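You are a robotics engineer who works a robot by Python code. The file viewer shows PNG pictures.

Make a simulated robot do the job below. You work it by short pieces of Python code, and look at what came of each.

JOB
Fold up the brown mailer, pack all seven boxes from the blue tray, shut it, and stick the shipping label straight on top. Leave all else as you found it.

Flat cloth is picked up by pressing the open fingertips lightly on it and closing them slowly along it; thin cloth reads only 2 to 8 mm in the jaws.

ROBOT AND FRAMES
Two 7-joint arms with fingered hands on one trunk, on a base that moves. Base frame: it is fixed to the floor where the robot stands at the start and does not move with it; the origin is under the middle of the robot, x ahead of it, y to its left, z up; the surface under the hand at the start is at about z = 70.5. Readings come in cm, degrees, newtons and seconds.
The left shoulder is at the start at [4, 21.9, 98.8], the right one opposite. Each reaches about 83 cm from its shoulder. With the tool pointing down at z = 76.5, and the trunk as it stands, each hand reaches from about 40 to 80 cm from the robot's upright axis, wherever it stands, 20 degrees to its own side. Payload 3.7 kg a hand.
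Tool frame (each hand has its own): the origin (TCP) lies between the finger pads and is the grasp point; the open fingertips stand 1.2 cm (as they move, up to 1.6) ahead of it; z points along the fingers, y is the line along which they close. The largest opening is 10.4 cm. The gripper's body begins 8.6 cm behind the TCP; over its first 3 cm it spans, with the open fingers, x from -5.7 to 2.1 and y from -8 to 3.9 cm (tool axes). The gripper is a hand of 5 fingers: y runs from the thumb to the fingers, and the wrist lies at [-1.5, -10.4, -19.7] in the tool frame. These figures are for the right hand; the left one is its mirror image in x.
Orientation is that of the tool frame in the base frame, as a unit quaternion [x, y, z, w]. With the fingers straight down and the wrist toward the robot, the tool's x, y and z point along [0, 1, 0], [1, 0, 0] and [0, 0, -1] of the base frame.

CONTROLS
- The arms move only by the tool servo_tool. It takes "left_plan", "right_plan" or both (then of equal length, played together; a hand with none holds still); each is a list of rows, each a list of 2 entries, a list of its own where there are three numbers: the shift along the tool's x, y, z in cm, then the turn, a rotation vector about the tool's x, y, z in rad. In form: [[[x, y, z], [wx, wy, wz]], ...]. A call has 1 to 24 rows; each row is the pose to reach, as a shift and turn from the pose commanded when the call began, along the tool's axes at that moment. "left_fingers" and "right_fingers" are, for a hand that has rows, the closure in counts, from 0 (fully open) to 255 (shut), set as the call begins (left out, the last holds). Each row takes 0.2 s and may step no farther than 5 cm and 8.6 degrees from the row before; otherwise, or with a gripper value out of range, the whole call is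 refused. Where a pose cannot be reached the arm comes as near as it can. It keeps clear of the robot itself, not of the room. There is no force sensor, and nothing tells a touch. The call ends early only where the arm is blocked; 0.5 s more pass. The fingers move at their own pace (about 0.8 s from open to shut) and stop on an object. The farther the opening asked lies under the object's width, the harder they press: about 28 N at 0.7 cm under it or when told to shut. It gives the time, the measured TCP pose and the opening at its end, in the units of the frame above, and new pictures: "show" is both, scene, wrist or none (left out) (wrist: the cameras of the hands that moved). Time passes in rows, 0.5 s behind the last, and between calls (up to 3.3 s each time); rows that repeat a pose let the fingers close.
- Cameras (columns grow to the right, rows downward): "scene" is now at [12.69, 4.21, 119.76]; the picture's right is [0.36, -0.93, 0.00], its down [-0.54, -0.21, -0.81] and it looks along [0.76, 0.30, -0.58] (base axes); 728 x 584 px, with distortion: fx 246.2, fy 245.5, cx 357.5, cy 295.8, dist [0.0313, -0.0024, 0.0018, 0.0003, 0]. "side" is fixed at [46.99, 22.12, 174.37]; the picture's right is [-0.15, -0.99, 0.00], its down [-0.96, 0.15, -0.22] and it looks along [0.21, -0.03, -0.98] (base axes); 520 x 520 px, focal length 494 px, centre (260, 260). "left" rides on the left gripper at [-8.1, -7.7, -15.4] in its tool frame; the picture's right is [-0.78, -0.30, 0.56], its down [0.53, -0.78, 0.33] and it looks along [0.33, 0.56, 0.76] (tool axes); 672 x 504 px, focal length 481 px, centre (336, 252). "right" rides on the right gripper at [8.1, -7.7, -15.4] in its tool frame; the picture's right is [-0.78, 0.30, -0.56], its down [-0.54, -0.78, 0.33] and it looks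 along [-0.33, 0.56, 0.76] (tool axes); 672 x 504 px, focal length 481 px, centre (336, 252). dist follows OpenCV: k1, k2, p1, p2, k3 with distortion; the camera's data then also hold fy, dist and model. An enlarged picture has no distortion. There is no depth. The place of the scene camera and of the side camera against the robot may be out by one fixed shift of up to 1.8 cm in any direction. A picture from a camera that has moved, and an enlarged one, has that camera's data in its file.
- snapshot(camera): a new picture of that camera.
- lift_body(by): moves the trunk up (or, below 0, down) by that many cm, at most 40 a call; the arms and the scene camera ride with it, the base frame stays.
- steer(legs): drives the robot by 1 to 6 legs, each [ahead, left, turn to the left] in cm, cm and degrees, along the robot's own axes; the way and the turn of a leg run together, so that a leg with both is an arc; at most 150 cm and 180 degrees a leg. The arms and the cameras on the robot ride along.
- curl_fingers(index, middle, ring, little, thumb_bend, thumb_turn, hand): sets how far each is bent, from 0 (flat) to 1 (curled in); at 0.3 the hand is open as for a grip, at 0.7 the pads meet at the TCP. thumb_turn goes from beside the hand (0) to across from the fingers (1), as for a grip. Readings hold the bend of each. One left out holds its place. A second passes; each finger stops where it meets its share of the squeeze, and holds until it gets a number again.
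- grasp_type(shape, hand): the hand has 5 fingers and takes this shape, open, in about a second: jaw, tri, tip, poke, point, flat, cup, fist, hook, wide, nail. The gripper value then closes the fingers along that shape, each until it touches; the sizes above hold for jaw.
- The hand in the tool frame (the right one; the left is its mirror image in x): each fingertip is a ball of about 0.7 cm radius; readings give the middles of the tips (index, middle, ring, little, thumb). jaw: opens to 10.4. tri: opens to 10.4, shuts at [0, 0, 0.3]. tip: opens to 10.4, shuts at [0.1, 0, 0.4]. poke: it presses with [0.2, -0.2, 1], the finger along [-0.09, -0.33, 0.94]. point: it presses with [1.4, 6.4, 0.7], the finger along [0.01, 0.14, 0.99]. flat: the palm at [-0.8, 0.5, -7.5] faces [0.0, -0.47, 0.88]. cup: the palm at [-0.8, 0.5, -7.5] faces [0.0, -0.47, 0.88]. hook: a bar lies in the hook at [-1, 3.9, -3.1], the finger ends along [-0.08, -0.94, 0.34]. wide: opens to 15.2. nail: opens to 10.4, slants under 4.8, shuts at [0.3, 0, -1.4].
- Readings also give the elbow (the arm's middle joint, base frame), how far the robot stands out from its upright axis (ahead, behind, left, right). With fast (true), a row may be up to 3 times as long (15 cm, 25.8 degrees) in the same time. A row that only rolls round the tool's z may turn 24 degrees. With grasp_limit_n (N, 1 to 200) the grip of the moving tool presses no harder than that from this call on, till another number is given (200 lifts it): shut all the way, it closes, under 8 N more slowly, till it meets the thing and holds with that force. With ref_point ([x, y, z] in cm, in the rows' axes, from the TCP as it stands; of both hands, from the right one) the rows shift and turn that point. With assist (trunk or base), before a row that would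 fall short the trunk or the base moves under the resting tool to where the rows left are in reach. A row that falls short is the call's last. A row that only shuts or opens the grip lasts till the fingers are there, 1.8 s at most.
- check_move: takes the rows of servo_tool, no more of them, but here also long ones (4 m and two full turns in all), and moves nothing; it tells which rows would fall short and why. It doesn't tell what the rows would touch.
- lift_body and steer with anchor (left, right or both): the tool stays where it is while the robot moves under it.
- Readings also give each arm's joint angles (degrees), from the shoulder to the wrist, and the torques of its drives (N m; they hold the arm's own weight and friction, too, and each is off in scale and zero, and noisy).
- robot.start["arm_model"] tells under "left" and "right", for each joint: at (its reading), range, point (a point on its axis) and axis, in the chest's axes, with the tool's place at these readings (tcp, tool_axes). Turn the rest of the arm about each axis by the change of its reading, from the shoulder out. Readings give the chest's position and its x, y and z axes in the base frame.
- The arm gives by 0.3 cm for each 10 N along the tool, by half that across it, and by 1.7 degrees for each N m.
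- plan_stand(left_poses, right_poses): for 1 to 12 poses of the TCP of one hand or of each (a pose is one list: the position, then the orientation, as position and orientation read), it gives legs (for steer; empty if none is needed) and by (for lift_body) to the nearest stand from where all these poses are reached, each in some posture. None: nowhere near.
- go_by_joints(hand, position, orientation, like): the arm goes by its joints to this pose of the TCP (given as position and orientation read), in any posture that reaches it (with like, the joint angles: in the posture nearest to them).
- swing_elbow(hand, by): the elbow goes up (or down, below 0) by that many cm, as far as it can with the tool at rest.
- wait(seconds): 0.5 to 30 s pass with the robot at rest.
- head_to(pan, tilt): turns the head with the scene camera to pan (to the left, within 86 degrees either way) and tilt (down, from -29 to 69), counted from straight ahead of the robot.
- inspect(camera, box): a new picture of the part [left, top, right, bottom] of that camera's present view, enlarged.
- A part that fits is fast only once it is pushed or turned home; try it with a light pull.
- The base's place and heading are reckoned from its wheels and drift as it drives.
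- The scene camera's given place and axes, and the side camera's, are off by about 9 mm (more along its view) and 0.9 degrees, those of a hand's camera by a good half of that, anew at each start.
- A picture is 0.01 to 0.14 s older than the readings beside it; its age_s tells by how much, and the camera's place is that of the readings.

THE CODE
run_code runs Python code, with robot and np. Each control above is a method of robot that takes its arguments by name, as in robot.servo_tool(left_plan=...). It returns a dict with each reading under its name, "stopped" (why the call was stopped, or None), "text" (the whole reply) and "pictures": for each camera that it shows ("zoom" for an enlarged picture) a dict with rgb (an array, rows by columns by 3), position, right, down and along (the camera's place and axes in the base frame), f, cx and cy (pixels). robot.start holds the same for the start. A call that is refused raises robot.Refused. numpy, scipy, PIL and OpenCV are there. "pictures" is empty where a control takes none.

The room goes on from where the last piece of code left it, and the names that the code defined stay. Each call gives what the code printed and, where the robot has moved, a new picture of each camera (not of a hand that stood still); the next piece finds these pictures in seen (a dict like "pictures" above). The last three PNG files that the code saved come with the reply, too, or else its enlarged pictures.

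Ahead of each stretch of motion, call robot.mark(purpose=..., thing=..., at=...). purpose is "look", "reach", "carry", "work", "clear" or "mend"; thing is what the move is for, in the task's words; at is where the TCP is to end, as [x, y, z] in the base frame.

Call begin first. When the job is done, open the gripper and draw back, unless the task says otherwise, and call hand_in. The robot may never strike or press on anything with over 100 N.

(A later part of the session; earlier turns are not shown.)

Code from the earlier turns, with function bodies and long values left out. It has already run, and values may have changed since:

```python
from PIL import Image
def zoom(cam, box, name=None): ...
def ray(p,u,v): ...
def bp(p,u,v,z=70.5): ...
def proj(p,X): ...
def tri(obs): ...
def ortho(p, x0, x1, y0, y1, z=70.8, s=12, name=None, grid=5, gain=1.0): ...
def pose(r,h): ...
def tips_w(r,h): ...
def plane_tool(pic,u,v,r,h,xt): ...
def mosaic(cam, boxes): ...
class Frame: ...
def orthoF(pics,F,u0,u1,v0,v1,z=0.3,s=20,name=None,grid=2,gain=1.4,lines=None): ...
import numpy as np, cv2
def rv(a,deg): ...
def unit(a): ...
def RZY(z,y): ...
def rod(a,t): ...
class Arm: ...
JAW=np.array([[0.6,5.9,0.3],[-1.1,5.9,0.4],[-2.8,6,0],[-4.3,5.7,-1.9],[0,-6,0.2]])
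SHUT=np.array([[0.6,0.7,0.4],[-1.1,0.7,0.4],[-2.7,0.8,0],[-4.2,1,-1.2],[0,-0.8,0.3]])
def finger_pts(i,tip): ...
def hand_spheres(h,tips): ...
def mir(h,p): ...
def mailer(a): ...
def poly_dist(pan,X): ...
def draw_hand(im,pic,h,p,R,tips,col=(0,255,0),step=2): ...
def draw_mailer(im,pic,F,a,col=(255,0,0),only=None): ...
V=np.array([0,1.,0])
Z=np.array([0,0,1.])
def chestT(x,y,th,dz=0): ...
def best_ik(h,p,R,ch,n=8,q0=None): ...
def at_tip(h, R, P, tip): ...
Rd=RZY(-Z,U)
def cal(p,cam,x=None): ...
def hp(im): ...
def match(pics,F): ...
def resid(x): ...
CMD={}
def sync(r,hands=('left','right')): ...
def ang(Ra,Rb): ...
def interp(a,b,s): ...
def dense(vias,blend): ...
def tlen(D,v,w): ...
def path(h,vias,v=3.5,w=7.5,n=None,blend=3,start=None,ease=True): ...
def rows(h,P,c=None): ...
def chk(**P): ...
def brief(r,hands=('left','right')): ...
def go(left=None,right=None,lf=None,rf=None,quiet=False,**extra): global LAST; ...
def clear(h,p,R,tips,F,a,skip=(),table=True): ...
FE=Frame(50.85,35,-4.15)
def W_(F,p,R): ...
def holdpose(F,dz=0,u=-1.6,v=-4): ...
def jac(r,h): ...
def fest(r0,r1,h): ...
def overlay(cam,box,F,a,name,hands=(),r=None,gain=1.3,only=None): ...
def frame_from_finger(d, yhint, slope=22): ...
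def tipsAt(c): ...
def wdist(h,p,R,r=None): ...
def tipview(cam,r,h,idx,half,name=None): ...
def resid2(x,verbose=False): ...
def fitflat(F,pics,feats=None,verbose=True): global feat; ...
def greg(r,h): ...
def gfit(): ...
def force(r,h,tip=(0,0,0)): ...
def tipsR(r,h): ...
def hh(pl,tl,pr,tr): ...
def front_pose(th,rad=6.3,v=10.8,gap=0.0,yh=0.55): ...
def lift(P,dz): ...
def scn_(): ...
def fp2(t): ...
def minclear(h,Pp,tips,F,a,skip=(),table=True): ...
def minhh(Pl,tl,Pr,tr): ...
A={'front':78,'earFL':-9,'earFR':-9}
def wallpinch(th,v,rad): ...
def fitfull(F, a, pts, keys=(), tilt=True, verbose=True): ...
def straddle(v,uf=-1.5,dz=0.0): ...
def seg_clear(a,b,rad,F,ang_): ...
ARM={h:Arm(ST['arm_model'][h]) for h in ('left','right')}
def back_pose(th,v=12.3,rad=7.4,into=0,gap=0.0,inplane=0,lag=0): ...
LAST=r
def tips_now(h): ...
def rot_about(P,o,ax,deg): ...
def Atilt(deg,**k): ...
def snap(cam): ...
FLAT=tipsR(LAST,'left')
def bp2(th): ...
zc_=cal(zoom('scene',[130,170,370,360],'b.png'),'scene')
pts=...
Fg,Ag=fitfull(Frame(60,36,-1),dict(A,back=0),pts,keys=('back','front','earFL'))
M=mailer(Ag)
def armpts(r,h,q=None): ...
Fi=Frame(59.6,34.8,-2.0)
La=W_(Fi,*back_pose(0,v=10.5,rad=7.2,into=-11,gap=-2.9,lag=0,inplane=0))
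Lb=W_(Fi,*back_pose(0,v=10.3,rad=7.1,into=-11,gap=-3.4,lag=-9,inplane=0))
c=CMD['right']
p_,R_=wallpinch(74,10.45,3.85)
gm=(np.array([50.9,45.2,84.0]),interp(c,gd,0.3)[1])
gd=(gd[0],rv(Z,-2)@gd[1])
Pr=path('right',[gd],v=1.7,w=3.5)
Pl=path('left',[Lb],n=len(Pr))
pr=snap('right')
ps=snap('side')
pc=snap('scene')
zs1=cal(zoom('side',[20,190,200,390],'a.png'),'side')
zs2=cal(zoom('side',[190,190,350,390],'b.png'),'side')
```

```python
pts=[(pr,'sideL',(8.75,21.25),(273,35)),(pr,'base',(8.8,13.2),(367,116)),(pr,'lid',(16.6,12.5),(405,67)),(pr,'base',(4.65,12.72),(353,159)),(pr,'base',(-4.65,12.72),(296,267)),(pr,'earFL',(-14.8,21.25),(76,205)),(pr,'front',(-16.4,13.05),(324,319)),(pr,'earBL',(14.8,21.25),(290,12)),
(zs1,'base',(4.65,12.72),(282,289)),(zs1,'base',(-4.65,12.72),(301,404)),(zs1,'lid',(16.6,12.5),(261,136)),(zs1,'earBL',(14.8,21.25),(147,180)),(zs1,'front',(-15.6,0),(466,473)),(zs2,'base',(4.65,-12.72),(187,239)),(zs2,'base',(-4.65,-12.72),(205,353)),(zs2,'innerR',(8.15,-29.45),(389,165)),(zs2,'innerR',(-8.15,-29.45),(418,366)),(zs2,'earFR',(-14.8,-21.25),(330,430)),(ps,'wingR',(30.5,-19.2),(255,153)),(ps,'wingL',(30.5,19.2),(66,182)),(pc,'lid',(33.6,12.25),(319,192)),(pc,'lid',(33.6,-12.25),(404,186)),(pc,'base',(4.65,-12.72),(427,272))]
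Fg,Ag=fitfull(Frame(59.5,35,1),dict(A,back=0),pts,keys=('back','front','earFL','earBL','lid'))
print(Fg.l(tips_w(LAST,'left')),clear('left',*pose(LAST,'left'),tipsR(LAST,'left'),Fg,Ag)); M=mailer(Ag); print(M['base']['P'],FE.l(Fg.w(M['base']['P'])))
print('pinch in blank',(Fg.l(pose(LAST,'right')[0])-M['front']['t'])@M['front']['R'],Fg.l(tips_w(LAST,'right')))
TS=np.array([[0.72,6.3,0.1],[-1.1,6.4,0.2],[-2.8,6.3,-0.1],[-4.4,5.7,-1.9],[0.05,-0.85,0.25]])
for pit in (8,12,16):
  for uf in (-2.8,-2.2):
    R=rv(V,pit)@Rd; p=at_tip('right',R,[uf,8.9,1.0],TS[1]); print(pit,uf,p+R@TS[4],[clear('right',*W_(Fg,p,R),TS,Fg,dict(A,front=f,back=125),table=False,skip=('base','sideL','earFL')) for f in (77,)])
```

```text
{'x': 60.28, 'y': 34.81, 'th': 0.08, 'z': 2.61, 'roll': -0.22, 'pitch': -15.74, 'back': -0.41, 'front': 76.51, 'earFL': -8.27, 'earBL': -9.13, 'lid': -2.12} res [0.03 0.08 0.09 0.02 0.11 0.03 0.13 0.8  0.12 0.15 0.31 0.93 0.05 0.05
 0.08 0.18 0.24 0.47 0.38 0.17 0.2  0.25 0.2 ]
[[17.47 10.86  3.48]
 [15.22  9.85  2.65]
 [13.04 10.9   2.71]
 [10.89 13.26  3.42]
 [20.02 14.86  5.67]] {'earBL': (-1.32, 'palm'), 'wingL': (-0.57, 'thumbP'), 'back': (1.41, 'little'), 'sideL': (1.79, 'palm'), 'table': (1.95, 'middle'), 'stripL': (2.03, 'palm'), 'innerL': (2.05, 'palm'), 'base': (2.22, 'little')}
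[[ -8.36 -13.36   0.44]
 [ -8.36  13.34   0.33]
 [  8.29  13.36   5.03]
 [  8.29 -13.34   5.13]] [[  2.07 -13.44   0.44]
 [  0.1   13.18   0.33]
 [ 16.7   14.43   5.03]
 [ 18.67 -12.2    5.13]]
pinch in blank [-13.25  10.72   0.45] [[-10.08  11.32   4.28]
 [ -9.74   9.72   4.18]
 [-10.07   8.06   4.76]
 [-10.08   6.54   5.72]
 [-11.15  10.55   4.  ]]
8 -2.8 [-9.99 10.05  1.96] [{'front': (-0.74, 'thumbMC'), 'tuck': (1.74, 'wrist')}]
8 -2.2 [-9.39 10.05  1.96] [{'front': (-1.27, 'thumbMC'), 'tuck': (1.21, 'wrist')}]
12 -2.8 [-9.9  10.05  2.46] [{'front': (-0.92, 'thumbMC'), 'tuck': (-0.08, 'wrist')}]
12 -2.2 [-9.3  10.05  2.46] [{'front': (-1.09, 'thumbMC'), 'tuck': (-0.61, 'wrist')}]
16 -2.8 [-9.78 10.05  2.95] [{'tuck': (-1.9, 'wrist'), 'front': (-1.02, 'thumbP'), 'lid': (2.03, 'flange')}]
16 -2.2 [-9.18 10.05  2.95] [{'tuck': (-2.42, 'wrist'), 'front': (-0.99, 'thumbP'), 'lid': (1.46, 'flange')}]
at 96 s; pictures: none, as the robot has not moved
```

```python
Fi=Frame(60.3,34.8,0.0)
HS=W_(Fi,at_tip('right',Rd,[-4.0,9.2,0.1],JAW[1]),Rd)
print(clear('right',*lift(HS,0.9),JAW,Fi,dict(A,back=135)))
c=CMD['right']; h1=(c[0]+[0,0,0.7],c[1])
Pr=[h1]*3+path('right',[lift(HS,2.9),HS],v=0.7,w=4,blend=1,start=h1)
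Pl=[CMD['left']]*6+path('left',[W_(Fi,*bp2(28))],n=len(Pr)-6)
print(len(Pr),minclear('left',Pl,FLAT,Fi,dict(A,back=60)),wdist('left',*Pl[-1]))
robot.mark(purpose='work',thing='brown mailer back wall',at=HS[0].tolist())
r=go(left=Pl,right=Pr,rf=0); print(force(LAST,'right',JAW[1])[0],Fi.l(tips_w(LAST,'right')),LAST['left_elbow'])
overlay('side',[0,110,350,430],Fi,dict(A,back=30),'a.png',['left','right']);
overlay('right',[0,0,672,504],Fi,dict(A,back=30),'b.png',['left'],only=['base','back','earBL','wingL','lid']);
```

```text
{'base': (0.04, 'middle'), 'table': (0.3, 'middle'), 'tuck': (0.48, 'wrist'), 'front': (1.27, 'thumbMC'), 'sideL': (1.81, 'index'), 'earFL': (1.98, 'palm')}
13 {'earBL': (-1.27, 'palm', 0), 'back': (-0.38, 'little', 0), 'table': (0.96, 'littleM', 12), 'wingL': (1.68, 'thumbMC', 12), 'sideL': (2.25, 'little', 12), 'base': (2.35, 'little', 12)} 54.697175500935764
TEXT: ["left joints allow a turn about the tool's z of: [120.0, -40.0]", "right joints allow a turn about the tool's z of: [80.0, -60.0]"]
left p [72.19 50.18 82.45] err [-0.2   0.12  0.12] rot [-0.1  0.5 -0.1] w 0.02 
   q [32.2, 29.7, 2.4, 62.2, 113.4, -87.5, 70.8] tau [23.65, 8.36, 4.53, 7.44, 1.59, 0.04, -0.24] 
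   tips [[-1.22, 9.61, -2.49], [1.09, 10.64, -1.89], [3.27, 9.74, -2.42], [5.37, 7.53, -3.62], [-3.93, 5.74, -4.71]] [0.0, 0.0, 0.0, 0.0, 0.32, 0.01]
right p [50.39 45.2  72.13] err [-0.01  0.1   1.13] rot [ 0.2 -3.1  0. ] w 9.95 
   q [76.6, 0.2, -93.8, 111.8, -144.0, 92.3, -89.1] tau [4.28, -1.43, 0.35, -3.47, 1.55, -0.13, 0.04] 
   tips [[0.6, 5.86, 0.33], [-1.09, 5.83, 0.38], [-2.76, 5.94, 0.0], [-4.25, 5.65, -1.71], [0.05, -5.8, 0.08]] [0.3, 0.3, 0.3, 0.31, 0.13, 0.98]
t 99.2 stopped None chest [12.03, 44.99, 98.28]
[-10.57  -1.52  25.64] [[ -4.04  11.     1.62]
 [ -4.07   9.31   1.56]
 [ -3.98   7.64   1.94]
 [ -4.36   6.14   3.63]
 [-15.7   10.45   1.24]] [43.83, 73.36, 76.38]
at 99 s; pictures: scene, right, left, side, a.png, b.png
```

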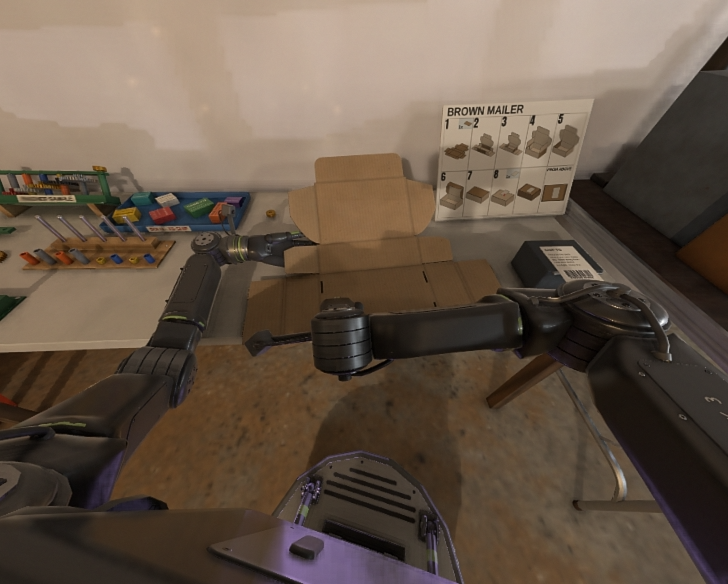

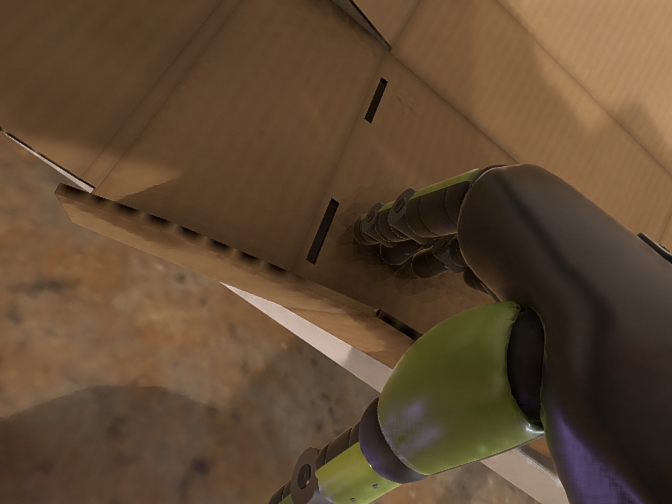

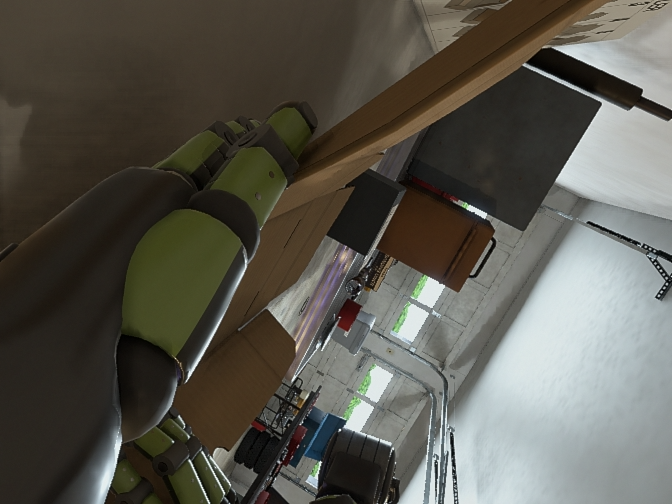

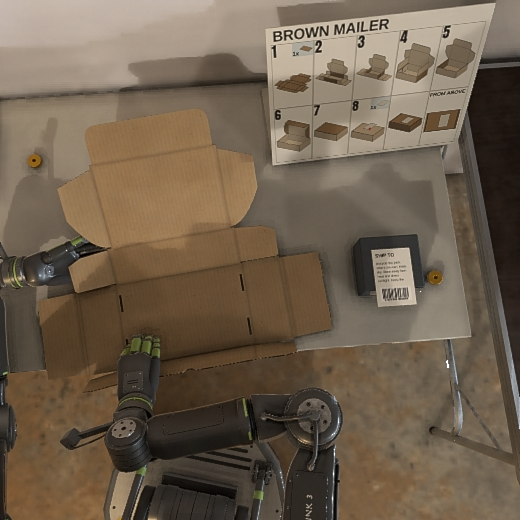

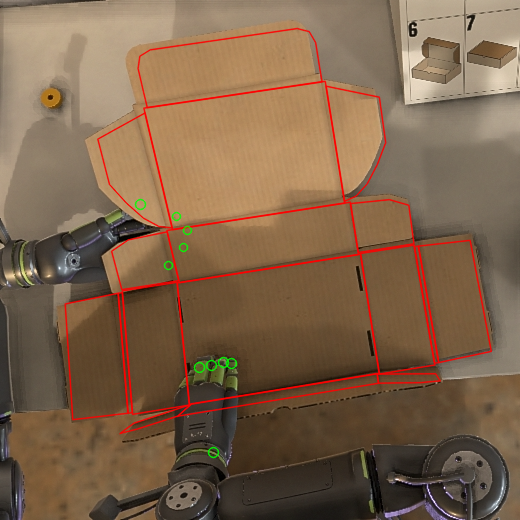

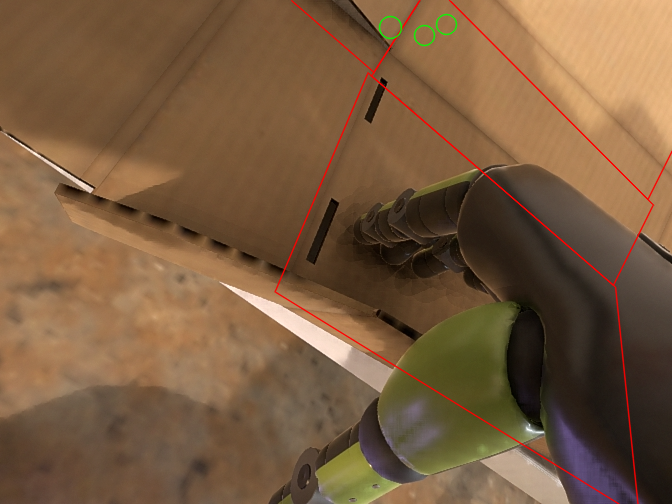

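```python
FLAT=tipsR(LAST,'left')
def bp3(th): return back_pose(th,rad=7.6,v=np.interp(th,[20,90],[10.3,10.0]),into=np.interp(th,[20,40,60,100],[-10,-6,3,14]),inplane=np.interp(th,[20,40,60,100,140],[3,8,12,8,5]),lag=np.interp(th,[28,45,90,120],[0,-7,-5,0]))
Pl=path('left',[W_(Fi,*bp3(t)) for t in (40,50,60,70,80,90,98)],v=1.3,w=6.5,blend=0)
for P in Pl[::3]: print(round(wdist('left',*P),1),Fi.l(P[0]+P[1]@[1.5,-10.4,-19.7]),clear('left',*P,FLAT,Fi,dict(A,back=140),skip=('back','lid','wingL','earBL')))
c=chk(left=Pl)
if 'every row' in c['text']:
    r=go(left=Pl,right=[lift(HS,-0.2)]); print(force(LAST,'right',JAW[1])[0],force(LAST,'left',FLAT[1])[0],Fi.l(tips_w(LAST,'right')),LAST['left_elbow'])
    overlay('side',[0,130,350,430],Fi,dict(A,back=92),'a.png',['left','right']);
    overlay('right',[0,0,672,504],Fi,dict(A,back=92),'b.png',['left'],only=['base','back','earBL','wingL','lid']);
```

```text
54.9 [13.43 37.29  8.16] {'table': (1.01, 'littleM'), 'sideL': (2.32, 'little'), 'base': (2.42, 'little')}
55.9 [14.9  37.33  9.44] {'table': (1.64, 'littleM')}
56.2 [15.73 37.23 10.65] {}
55.0 [14.63 37.11 11.45] {}
53.5 [13.36 36.84 12.22] {}
every row is in reach
left fingertips at the last pose, as now bent (base frame): [[68.2, 45.7, 80.8], [68.6, 44.8, 78.4], [69.1, 46.2, 76.4], [69.4, 48.9, 74.7], [67.5, 49.7, 84.1]]
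TEXT: ["left joints allow a turn about the tool's z of: [40.0, -120.0]", "right joints allow a turn about the tool's z of: [80.0, -60.0]"]
left p [61.55 52.96 79.22] err [-0.09 -0.02  0.05] rot [ 0.1 -0.   0. ] w 0.02 
   q [34.3, 36.7, -6.7, 68.0, 114.6, -103.0, 2.9] tau [17.62, 7.5, 4.28, 5.42, 1.16, -0.63, -0.23] 
   tips [[-1.18, 9.7, -2.51], [1.07, 10.7, -2.03], [3.35, 9.78, -2.42], [5.57, 7.63, -3.68], [-4.1, 5.71, -4.63]] [0.0, 0.0, 0.0, 0.0, 0.32, 0.0]
right p [50.6  45.21 71.63] err [0.2  0.11 0.83] rot [ 0.2 -2.8 -0.3] w 10.01 
   q [76.3, 0.3, -94.1, 111.2, -144.1, 91.9, -89.2] tau [4.73, -2.97, 1.5, -1.05, 1.89, -0.69, -0.01] 
   tips [[0.6, 5.86, 0.33], [-1.09, 6.02, 0.36], [-2.76, 5.94, 0.0], [-4.25, 5.65, -1.71], [0.05, -5.8, 0.08]] [0.3, 0.29, 0.3, 0.31, 0.12, 0.98]
t 102.5 stopped None chest [12.07, 44.91, 98.39]
[-5.08 -3.33 21.51] [ 2.64 -1.27 -0.72] [[ -3.83  10.98   1.09]
 [ -3.68   9.29   1.06]
 [ -3.78   7.62   1.41]
 [ -4.17   6.12   3.1 ]
 [-15.49  10.49   0.76]] [44.63, 76.14, 78.33]
at 102 s; pictures: scene, right, left, side, a.png, b.png
```

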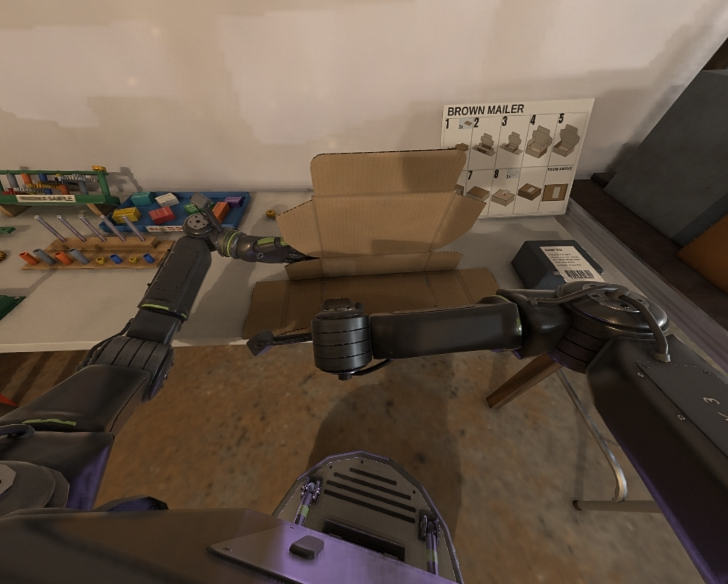

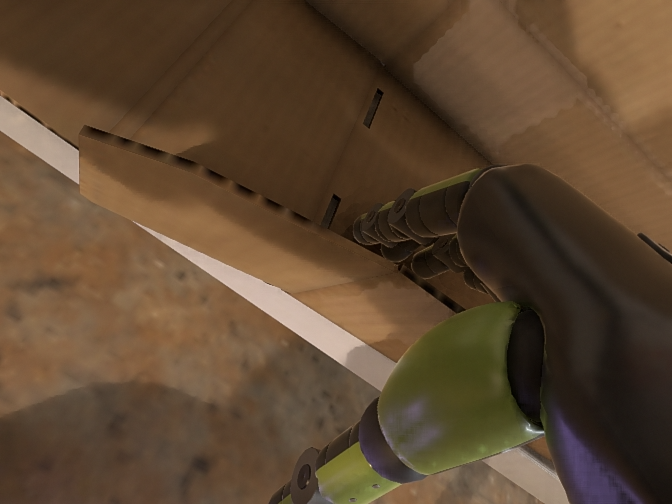

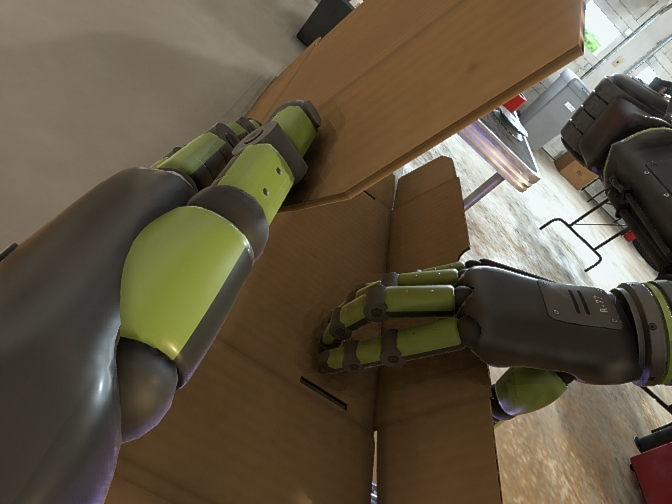

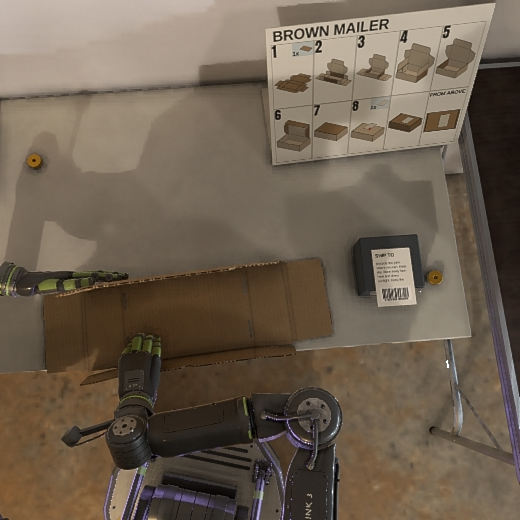

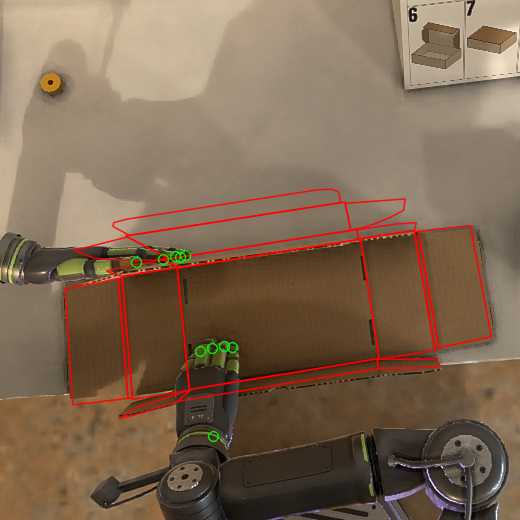

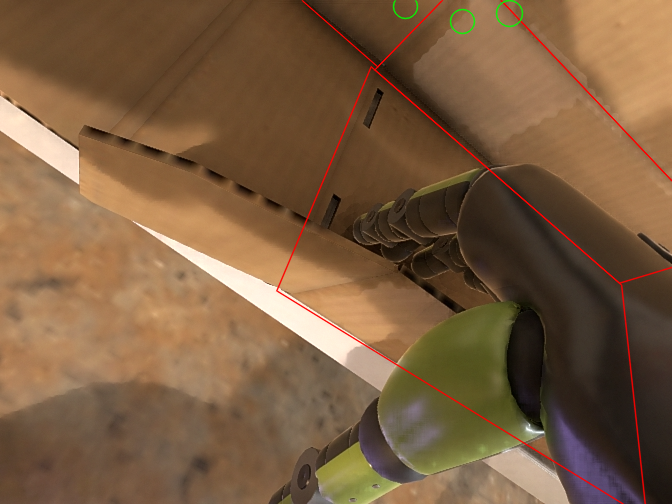

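```python
def bp4(th): return back_pose(th,rad=7.3,v=10.0,into=np.interp(th,[100,140],[14,16]),inplane=np.interp(th,[100,140],[8,5]),lag=np.interp(th,[98,115,140],[-3,3,7]))
Pl=path('left',[W_(Fi,*bp4(t)) for t in (105,115,125,135,142)],v=1.1,w=6,blend=0)
print(minclear('left',Pl,FLAT,Fi,dict(A,back=170),skip=('back','lid','wingL','earBL','tuck')),minhh(Pl,FLAT,[pose(LAST,'right')],JAW))
c=chk(left=Pl)
if 'every row' in c['text']:
    r=go(left=Pl); print(force(LAST,'right',JAW[1])[0],force(LAST,'left',FLAT[1])[0],Fi.l(tips_w(LAST,'left')),LAST['left_elbow'])
    overlay('side',[0,230,350,470],Fi,dict(A,back=137),'a.png',['left']);
    overlay('left',[0,0,672,504],Fi,dict(A,back=137),'b.png',[],only=['base','back','earBL','wingL','lid','front']);
```

```text
{'sideL': (1.68, 'little', 8), 'base': (1.75, 'little', 8), 'table': (1.94, 'little', 8)} (4.7, 'index', 'middleM', 8)
every row is in reach
left fingertips at the last pose, as now bent (base frame): [[62.1, 45.7, 77.6], [63.7, 44.8, 76.0], [65.2, 46.0, 74.5], [66.7, 48.7, 73.2], [59.9, 50.0, 80.2]]
TEXT: ["left joints allow a turn about the tool's z of: [60.0, -210.0]"]
left p [57.99 53.48 72.97] err [0.1  0.09 0.35] rot [-0.7 -0.2  0.6] w 0.02 
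   q [19.1, 37.9, 0.2, 86.8, 105.9, -94.4, -24.9] tau [9.86, 7.04, 1.86, 5.43, 0.57, -1.51, -0.12] 
   tips [[-1.2, 9.74, -2.49], [1.09, 10.66, -2.09], [3.3, 9.86, -2.63], [5.42, 7.67, -3.8], [-4.1, 5.71, -4.63]] [0.0, 0.0, 0.0, 0.0, 0.32, 0.0]
t 104.8 stopped None chest [12.05, 44.94, 98.39]
[-4.21 -2.99 21.67] [5.83 2.1  4.07] [[ 2.   11.05  7.55]
 [ 3.72 10.26  5.92]
 [ 5.31 11.41  4.51]
 [ 6.68 14.07  3.21]
 [-0.28 15.34  9.92]] [39.35, 78.92, 75.55]
at 105 s; pictures: scene, left, side, a.png, b.png
```

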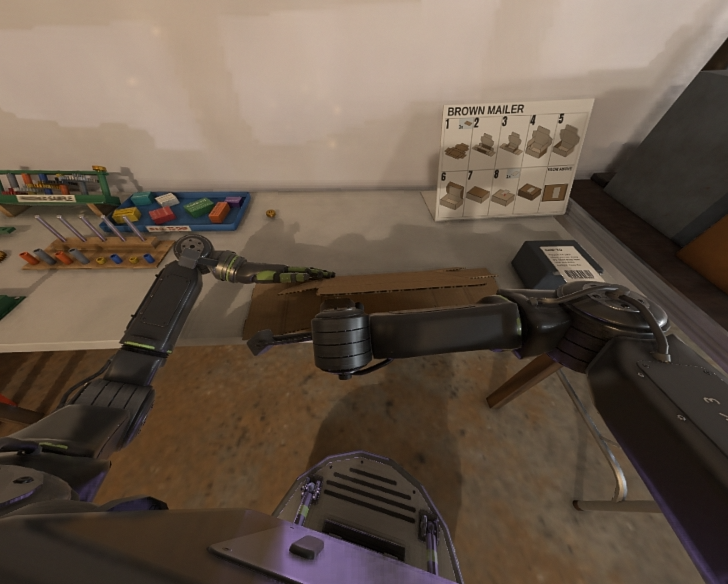

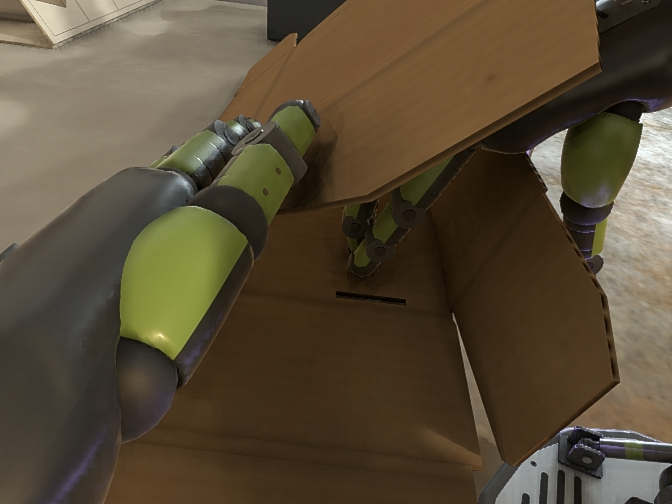

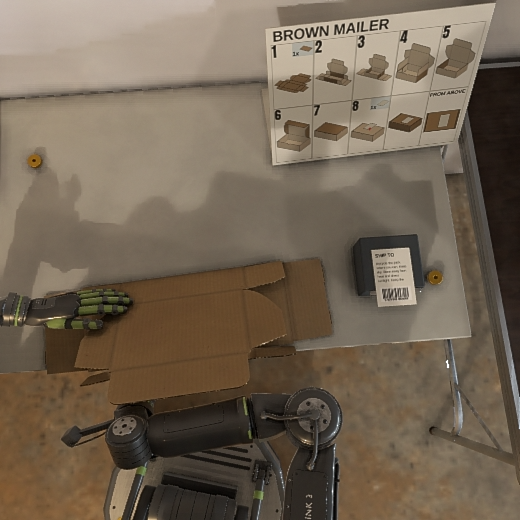

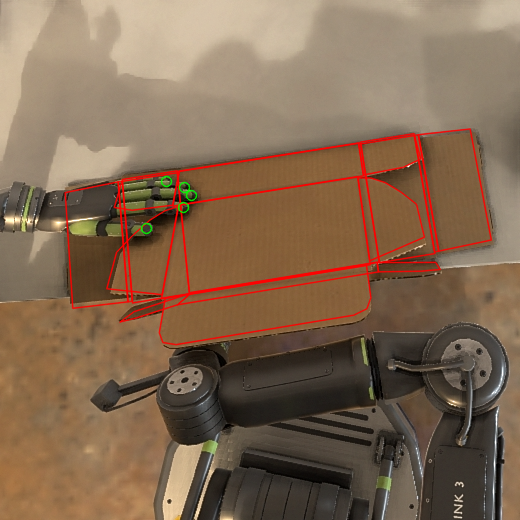

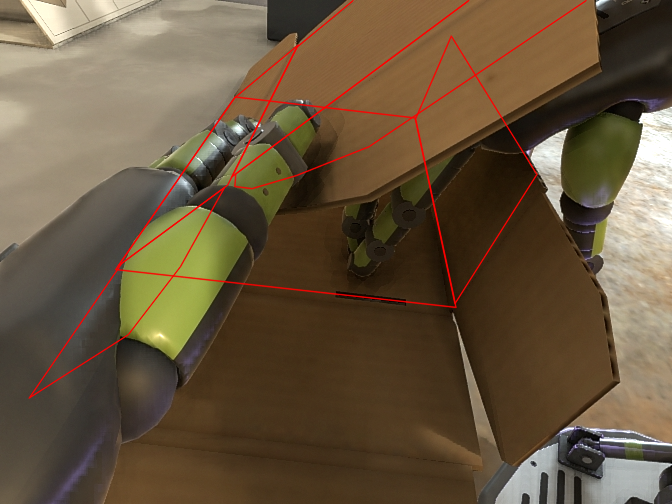

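```python
Pl=path('left',[W_(Fi,*bp4(147))],n=2); Pl+=[Pl[-1]]
s=Pl[-1]
out1=W_(Fi,*back_pose(68,rad=7.6,v=12,into=10,inplane=14)); out2=W_(Fi,*back_pose(68,rad=10.5,v=24,into=10,inplane=35))
Pl2=path('left',[W_(Fi,*bp4(t)) for t in (130,110,95)]+[W_(Fi,*back_pose(80,rad=7.5,v=10.5,into=12,inplane=10)),out1,out2],v=2.2,w=7.5,blend=1.5,start=s)
print(len(Pl2),minclear('left',Pl2[-6:],FLAT,Fi,dict(A,back=77,lid=3)),[round(wdist('left',*P)) for P in Pl2])
c=chk(left=Pl+Pl2)
if 'every row' in c['text']:
    r=go(left=Pl,quiet=True); print(Fi.l(tips_w(LAST,'left'))[1],force(LAST,'left',FLAT[1])[0])
    robot.mark(purpose='clear',thing='brown mailer back wall',at=out2[0].tolist())
    r=go(left=Pl2)
    overlay('scene',[220,100,520,380],Fi,dict(A,back=77),'a.png',[]);
```

```text
17 {'earBL': (0.63, 'little', 0), 'wingL': (1.52, 'middle', 0), 'back': (1.8, 'middle', 0), 'lid': (2.34, 'middle', 0)} [47, 48, 49, 51, 52, 53, 55, 56, 57, 58, 59, 59, 60, 60, 61, 62, 62]
left hand would fall short: row 18, 19, 20 (row 18: joint 5, 6 at its end (1 is at the shoulder); short by 0.7 cm and 1.0 degrees; no clear posture reaches the last pose from here; it does with the base 10.0 cm ahead and 0.0 to the left; it does with the tool turned by [14.0, -27.0, 2.0] degrees about the base axes; with assist the robot looks for a place from which the rows are in reach)
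left fingertips at the last pose, as now bent (base frame): [[74.5, 58.4, 82.5], [73.8, 58.9, 80.1], [73.3, 60.9, 79.0], [73.0, 64.2, 78.7], [76.0, 60.4, 87.3]]
at 105 s; pictures: scene, side
```

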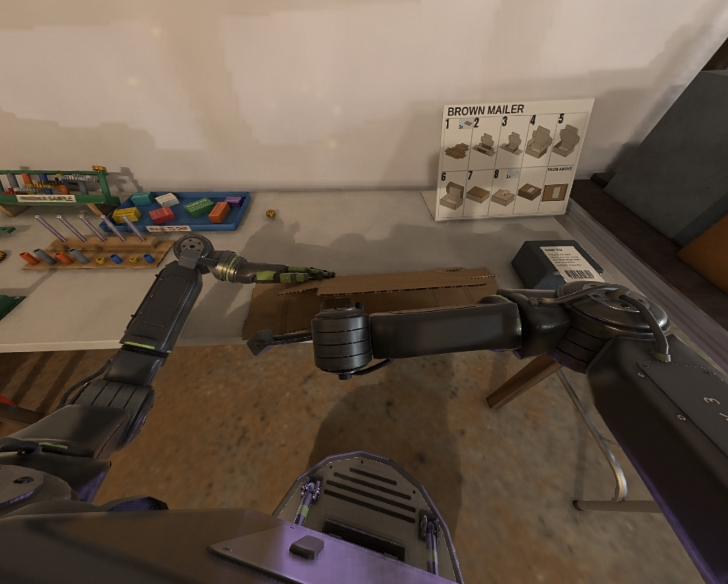

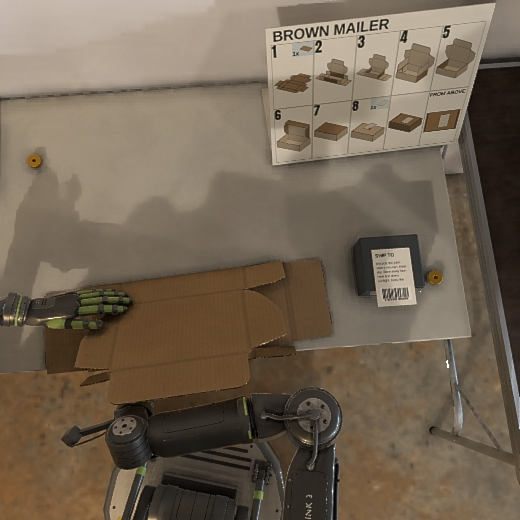

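```python
out1=W_(Fi,*back_pose(70,rad=7.6,v=13,into=8,inplane=10)); om=W_(Fi,*back_pose(70,rad=8.5,v=20,into=-3,inplane=20)); out2=W_(Fi,*back_pose(74,rad=11,v=25,into=-20,inplane=35))
Pl2=path('left',[W_(Fi,*bp4(t)) for t in (130,110,95)]+[W_(Fi,*back_pose(80,rad=7.5,v=10.5,into=12,inplane=10)),out1,om,out2],v=2.4,w=7.5,blend=1.5,start=s)
print(len(Pl2),minclear('left',Pl2[-8:],FLAT,Fi,dict(A,back=77,lid=3)),[round(wdist('left',*P)) for P in Pl2])
c=chk(left=Pl+Pl2)
if 'every row' in c['text']:
    r=go(left=Pl,quiet=True); print(Fi.l(tips_w(LAST,'left'))[1],force(LAST,'left',FLAT[1])[0])
    robot.mark(purpose='clear',thing='brown mailer back wall',at=out2[0].tolist())
    r=go(left=Pl2)
    overlay('scene',[220,100,520,380],Fi,dict(A,back=77),'a.png',[]);
```

```text
16 {'wingL': (-0.89, 'thumb', 0), 'earBL': (-0.15, 'little', 0), 'back': (-0.12, 'middle', 0), 'lid': (-0.09, 'index', 0)} [47, 48, 50, 51, 52, 54, 55, 56, 57, 57, 56, 55, 53, 51, 50, 49]
every row is in reach
left fingertips at the last pose, as now bent (base frame): [[72.9, 59.2, 83.6], [72.9, 59.9, 81.1], [72.1, 61.9, 80.0], [70.8, 65.0, 79.9], [72.1, 60.7, 88.7]]
TEXT: ["left joints allow a turn about the tool's z of: [70.0, -230.0]"]
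[3.42 9.97 5.81] [8.1  0.53 7.21]
TEXT: ["left joints allow a turn about the tool's z of: [90.0, -80.0]"]
left p [64.01 62.32 86.94] err [-0.03 -0.03  0.07] rot [-0.3 -0.1 -0.1] w 0.02 
   q [33.8, 60.1, -4.7, 82.6, 111.2, -97.9, 42.5] tau [15.19, 11.27, 6.48, 2.93, 0.56, 0.48, -0.12] 
   tips [[-1.07, 9.33, -2.09], [0.92, 10.57, -1.92], [3.3, 9.84, -2.49], [5.54, 7.57, -3.64], [-4.1, 5.71, -4.63]] [0.01, 0.0, 0.0, 0.0, 0.32, 0.0]
t 110.2 stopped None chest [12.09, 45.06, 98.39]
at 110 s; pictures: scene, left, side, a.png
```

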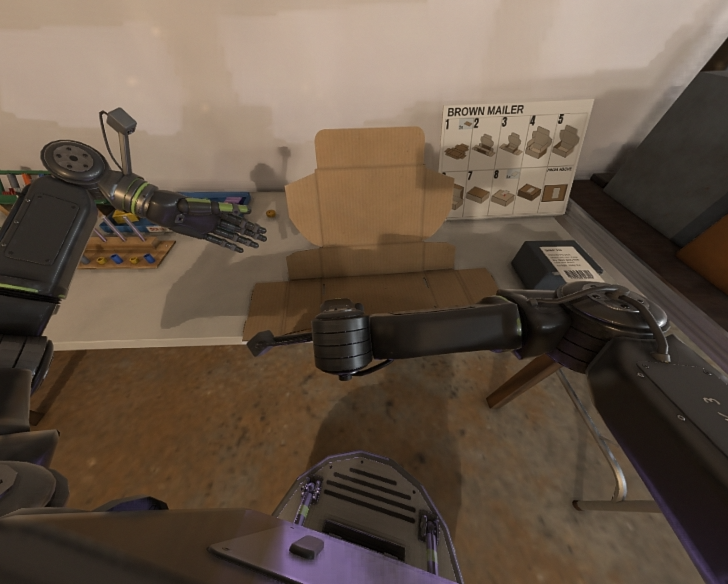

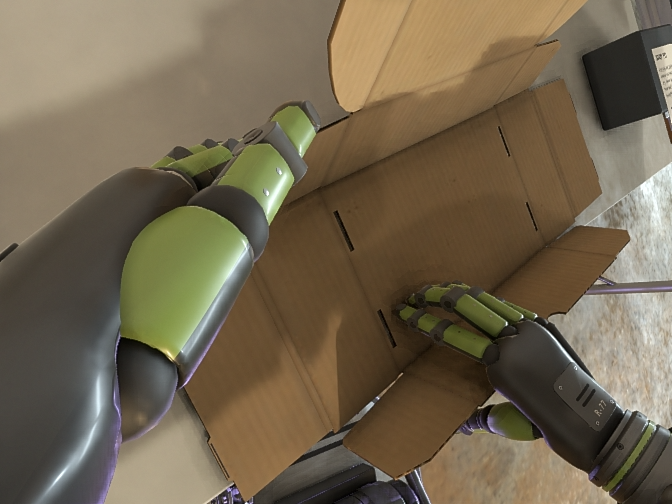

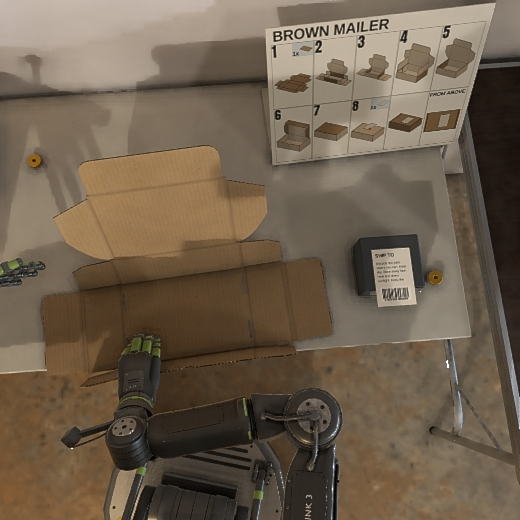

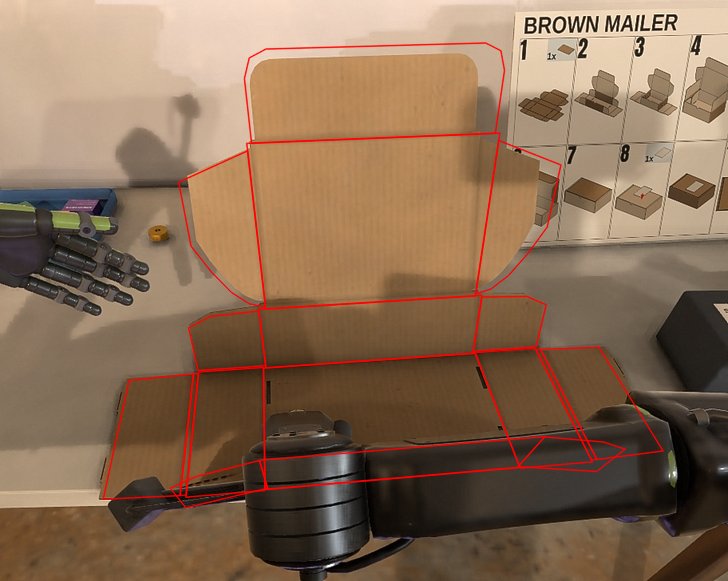

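```python
pl=snap('left'); ps=snap('side'); zc_=cal(zoom('scene',[220,100,520,380]),'scene')
pts=[(pl,'base',(4.65,12.72),(344,231)),(pl,'base',(-4.65,12.72),(387,329)),(pl,'base',(4.65,-12.72),(504,141)),(pl,'base',(-4.65,-12.72),(532,216)),(pl,'earFL',(-14.8,21.25),(388,478)),(pl,'earFL',(-8.95,21.25),(343,442)),(pl,'earFR',(-14.8,-21.25),(628,232)),(pl,'lid',(16.6,12.5),(349,114)),(pl,'earBR',(14.8,-21.25),(558,42)),
(zc_,'base',(4.65,12.72),(269,392)),(zc_,'base',(4.65,-12.72),(481,377)),(zc_,'lid',(16.6,12.5),(263,307)),(zc_,'lid',(16.6,-12.5),(478,294)),(zc_,'lid',(33.6,12.25),(250,143)),(zc_,'lid',(33.6,-12.25),(479,139)),(zc_,'wingL',(30.5,19.2),(188,177)),(zc_,'wingR',(30.5,-19.2),(541,161)),(zc_,'tuck',(40.9,0),(364,55)),(zc_,'earBL',(14.8,21.25),(190,328)),(zc_,'earBR',(14.8,-21.25),(546,304)),
(ps,'lid',(33.6,12.25),(84,198)),(ps,'lid',(33.6,-12.25),(227,180)),(ps,'wingL',(30.5,19.2),(53,217)),(ps,'wingR',(30.5,-19.2),(265,187)),(ps,'tuck',(40.9,0),(148,153)),(ps,'earBL',(14.8,21.25),(73,272)),(ps,'earBR',(14.8,-21.25),(279,242)),(ps,'earFR',(-14.8,-21.25),(295,354)),(ps,'earFL',(-14.8,21.25),(80,385))]
Fg,Ag=fitfull(Fi,dict(A,back=75),pts,keys=('back','lid','tuck','wingL','wingR','front','earFL','earFR','earBL','earBR'),tilt=False)
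im=np.clip(zc_['rgb']*1.3,0,255).astype(np.uint8); draw_mailer(im,zc_,Fg,Ag); Image.fromarray(im).save('a.png')
print(FE.l(Fg.w(mailer(Ag)['innerL']['P'])),FE.l(Fg.w(mailer(Ag)['innerR']['P'])))
```

```text
{'x': 59.92, 'y': 34.83, 'th': -0.67, 'back': 62.93, 'lid': -1.89, 'tuck': -3.28, 'wingL': 0.71, 'wingR': 1.14, 'front': 80.44, 'earFL': -9.02, 'earFR': -9.63, 'earBL': -2.51, 'earBR': -5.1} res [0.11 0.12 0.22 0.25 0.64 0.08 0.12 1.04 0.37 0.09 0.24 0.36 0.5  0.22
 0.57 0.13 0.19 0.37 0.64 0.74 0.26 0.57 0.09 0.24 0.5  0.14 0.31 0.1
 0.18]
[[-0.75 21.78  0.13]
 [16.22 22.81  0.13]
 [15.41 30.37  0.13]
 [-0.86 29.39  0.13]] [[  1.9  -21.84   0.13]
 [ 18.87 -20.81   0.13]
 [ 18.98 -28.42   0.13]
 [  2.71 -29.41   0.13]]
at 110 s; pictures: a.png
```

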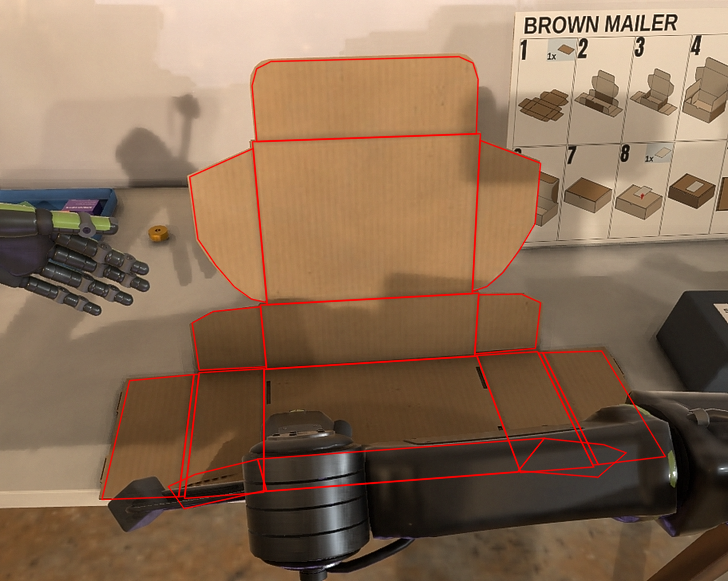

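```python
Fi=Frame(60.0,34.83,-0.6); A=dict(Ag)
def bp5(th): return back_pose(th,rad=np.interp(th,[130,165],[7.3,6.9]),v=np.interp(th,[90,160],[10.0,9.5]),into=np.interp(th,[60,100,135,165],[3,14,18,30]),inplane=np.interp(th,[60,100,140,165],[12,8,5,0]),lag=np.interp(th,[60,100,140,165],[0,0,7,14]))
ein=[back_pose(56,rad=9.5,v=24,into=-14,inplane=26),back_pose(54,rad=8,v=18,into=-3,inplane=18),back_pose(55,rad=7.5,v=11,into=2,inplane=14)]
Pin=path('left',[W_(Fi,*P) for P in ein],v=2.2,blend=1.5)
print(len(Pin),minclear('left',Pin,FLAT,Fi,A),[round(wdist('left',*P)) for P in Pin])
Ppush=path('left',[W_(Fi,*bp5(t)) for t in (63,75,90,105,120,135,145,155,162,168)],v=1.6,w=7,blend=0,start=Pin[-1])
for t in (140,150,160,168):
    P=W_(Fi,*bp5(t)); print(t,clear('left',*P,FLAT,Fi,dict(A,back=t,lid=min(0,133-t),earBL=-10)),hh(P,FLAT,pose(LAST,'right'),JAW))
print(len(Ppush)); c=chk(left=Pin+Ppush)
```

```text
10 {'wingL': (-1.0, 'thumbP', 9), 'earBL': (-0.48, 'little', 6), 'back': (0.61, 'ring', 9), 'lid': (1.02, 'middle', 9)} [50, 52, 54, 56, 57, 58, 58, 58, 58, 58]
140 {'earBL': (-0.13, 'little'), 'back': (-0.08, 'ring'), 'wingL': (-0.04, 'thumbP'), 'lid': (0.27, 'index'), 'sideL': (1.86, 'little'), 'base': (1.87, 'little'), 'table': (2.12, 'little')} (4.9, 'index', 'middleM')
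150 {'back': (-0.12, 'ring'), 'earBL': (-0.06, 'little'), 'wingL': (0.06, 'thumbP'), 'lid': (0.18, 'index'), 'base': (1.36, 'little'), 'sideL': (1.36, 'little'), 'table': (1.62, 'little')} (3.8, 'index', 'middleM')
160 {'back': (-0.16, 'ring'), 'earBL': (-0.0, 'little'), 'lid': (0.1, 'index'), 'wingL': (0.22, 'thumbP'), 'base': (0.86, 'little'), 'sideL': (0.89, 'little'), 'table': (1.12, 'little')} (2.9, 'index', 'middleM')
168 {'back': (-0.19, 'ring'), 'lid': (-0.04, 'index'), 'earBL': (0.01, 'little'), 'wingL': (0.11, 'thumbP'), 'base': (0.5, 'little'), 'sideL': (0.57, 'little'), 'table': (0.76, 'little')} (2.3, 'index', 'middleM')
16
every row is in reach
left fingertips at the last pose, as now bent (base frame): [[60.1, 45.7, 73.9], [62.0, 44.4, 73.0], [64.2, 45.2, 72.3], [66.5, 47.6, 72.0], [58.2, 49.8, 76.8]]
at 110 s; pictures: scene, side
```

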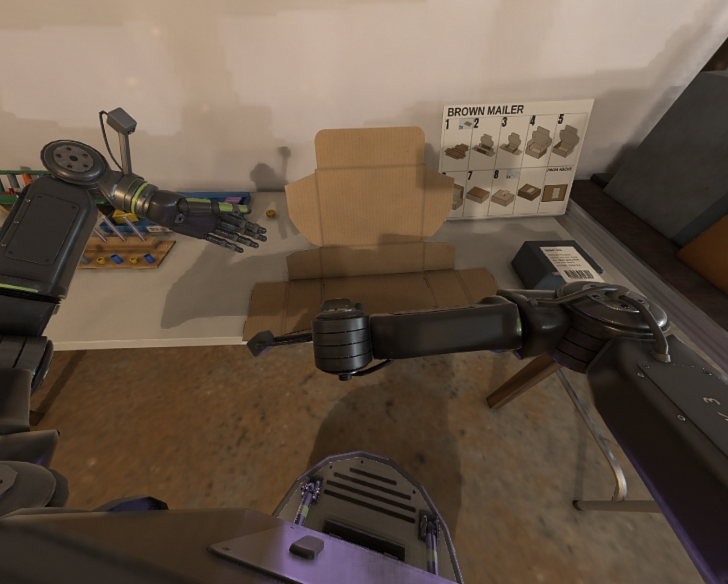

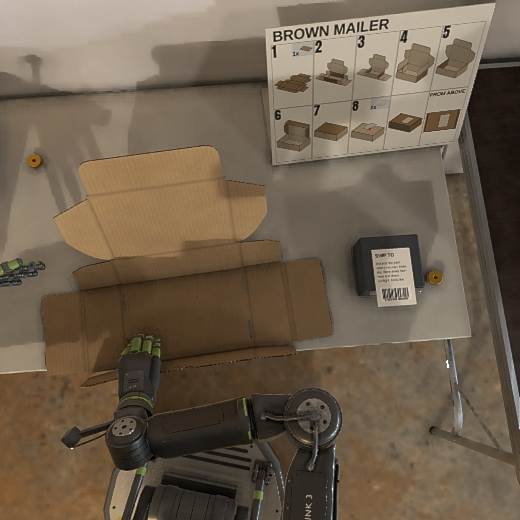

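```python
import inspect as _insp
ps=snap('side'); pc=snap('scene'); pl=snap('left'); pr=snap('right')
Image.fromarray(ps['rgb']).resize((1040,1040),Image.LANCZOS).save('a.png')
Image.fromarray(pc['rgb']).resize((1456,1168),Image.LANCZOS).save('b.png')
Image.fromarray(np.hstack([pl['rgb'],pr['rgb']])).save('c.png')
print(LAST['text'])
print(len(Pin),len(Ppush)); print(ein)
print(minclear('left',Pin,FLAT,Fi,A))
print(FLAT,JAW,SHUT)
```

```text
time: 110.2
left_position: [64.01, 62.32, 86.94]
left_orientation: [0.622, 0.533, -0.571, 0.06]
left_gripper_width: 0.02
left_shape: flat
left_bend: [0.01, 0.0, 0.0, 0.0, 0.32, 0.0]
left_fingertips: [[-1.07, 9.33, -2.09], [0.92, 10.57, -1.92], [3.3, 9.84, -2.49], [5.54, 7.57, -3.64], [-4.1, 5.71, -4.63]]
left_joint angles: [33.8, 60.1, -4.7, 82.6, 111.2, -97.9, 42.5]
left_joint torques: [15.19, 11.27, 6.48, 2.93, 0.56, 0.48, -0.12]
left_elbow: [42.59, 86.3, 86.53]
right_position: [50.51, 45.14, 71.6]
right_orientation: [0.708, 0.706, 0.017, 0.016]
right_gripper_width: 10.02
right_shape: jaw
right_bend: [0.3, 0.3, 0.3, 0.31, 0.13, 0.98]
right_fingertips: [[0.6, 5.86, 0.33], [-1.17, 5.89, 0.35], [-2.76, 5.94, 0.0], [-4.25, 5.65, -1.71], [0.05, -5.8, 0.08]]
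right_joint angles: [76.2, 0.3, -94.1, 111.3, -144.1, 91.8, -89.3]
right_joint torques: [4.66, -2.31, 2.01, -1.21, 1.62, -0.36, 0.04]
right_elbow: [38.08, 14.24, 90.71]
left joints allow a turn about the tool's z of: [90.0, -80.0]
trunk travel left (down, up): [-22.1, 25.0]
robot x, y, heading: [11.91, 45.06, -19.6]
stands out: [53.1, 43.0, 58.5, 27.2]
chest position: [12.09, 45.06, 98.39]
chest axes: [[0.9412, -0.3379, 0.0005], [0.3379, 0.9412, -0.0017], [0.0001, 0.0018, 1.0]]
head pan, tilt: [14.1, 50.1]
10 16
[(array([ 8.28, 27.65, 15.52]), array([[-0.5 ,  0.53, -0.69],
       [ 0.45, -0.52, -0.73],
       [-0.74, -0.67,  0.02]])), (array([ 8.62, 23.57, 13.69]), array([[-0.56,  0.44, -0.7 ],
       [ 0.31, -0.67, -0.67],
       [-0.77, -0.59,  0.24]])), (array([ 8.42, 17.46, 12.78]), array([[-0.56,  0.42, -0.72],
       [ 0.24, -0.74, -0.62],
       [-0.79, -0.52,  0.31]]))]
{'wingL': (-1.0, 'thumbP', 9), 'earBL': (-0.48, 'little', 6), 'back': (0.61, 'ring', 9), 'lid': (1.02, 'middle', 9)}
[[ 1.22  9.61 -2.49]
 [-1.09 10.64 -1.89]
 [-3.27  9.74 -2.42]
 [-5.37  7.53 -3.62]
 [ 3.93  5.74 -4.71]] [[ 0.6  5.9  0.3]
 [-1.1  5.9  0.4]
 [-2.8  6.   0. ]
 [-4.3  5.7 -1.9]
 [ 0.  -6.   0.2]] [[ 0.6  0.7  0.4]
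 [-1.1  0.7  0.4]
 [-2.7  0.8  0. ]
 [-4.2  1.  -1.2]
 [ 0.  -0.8  0.3]]
at 110 s; pictures: a.png, b.png, c.png
```

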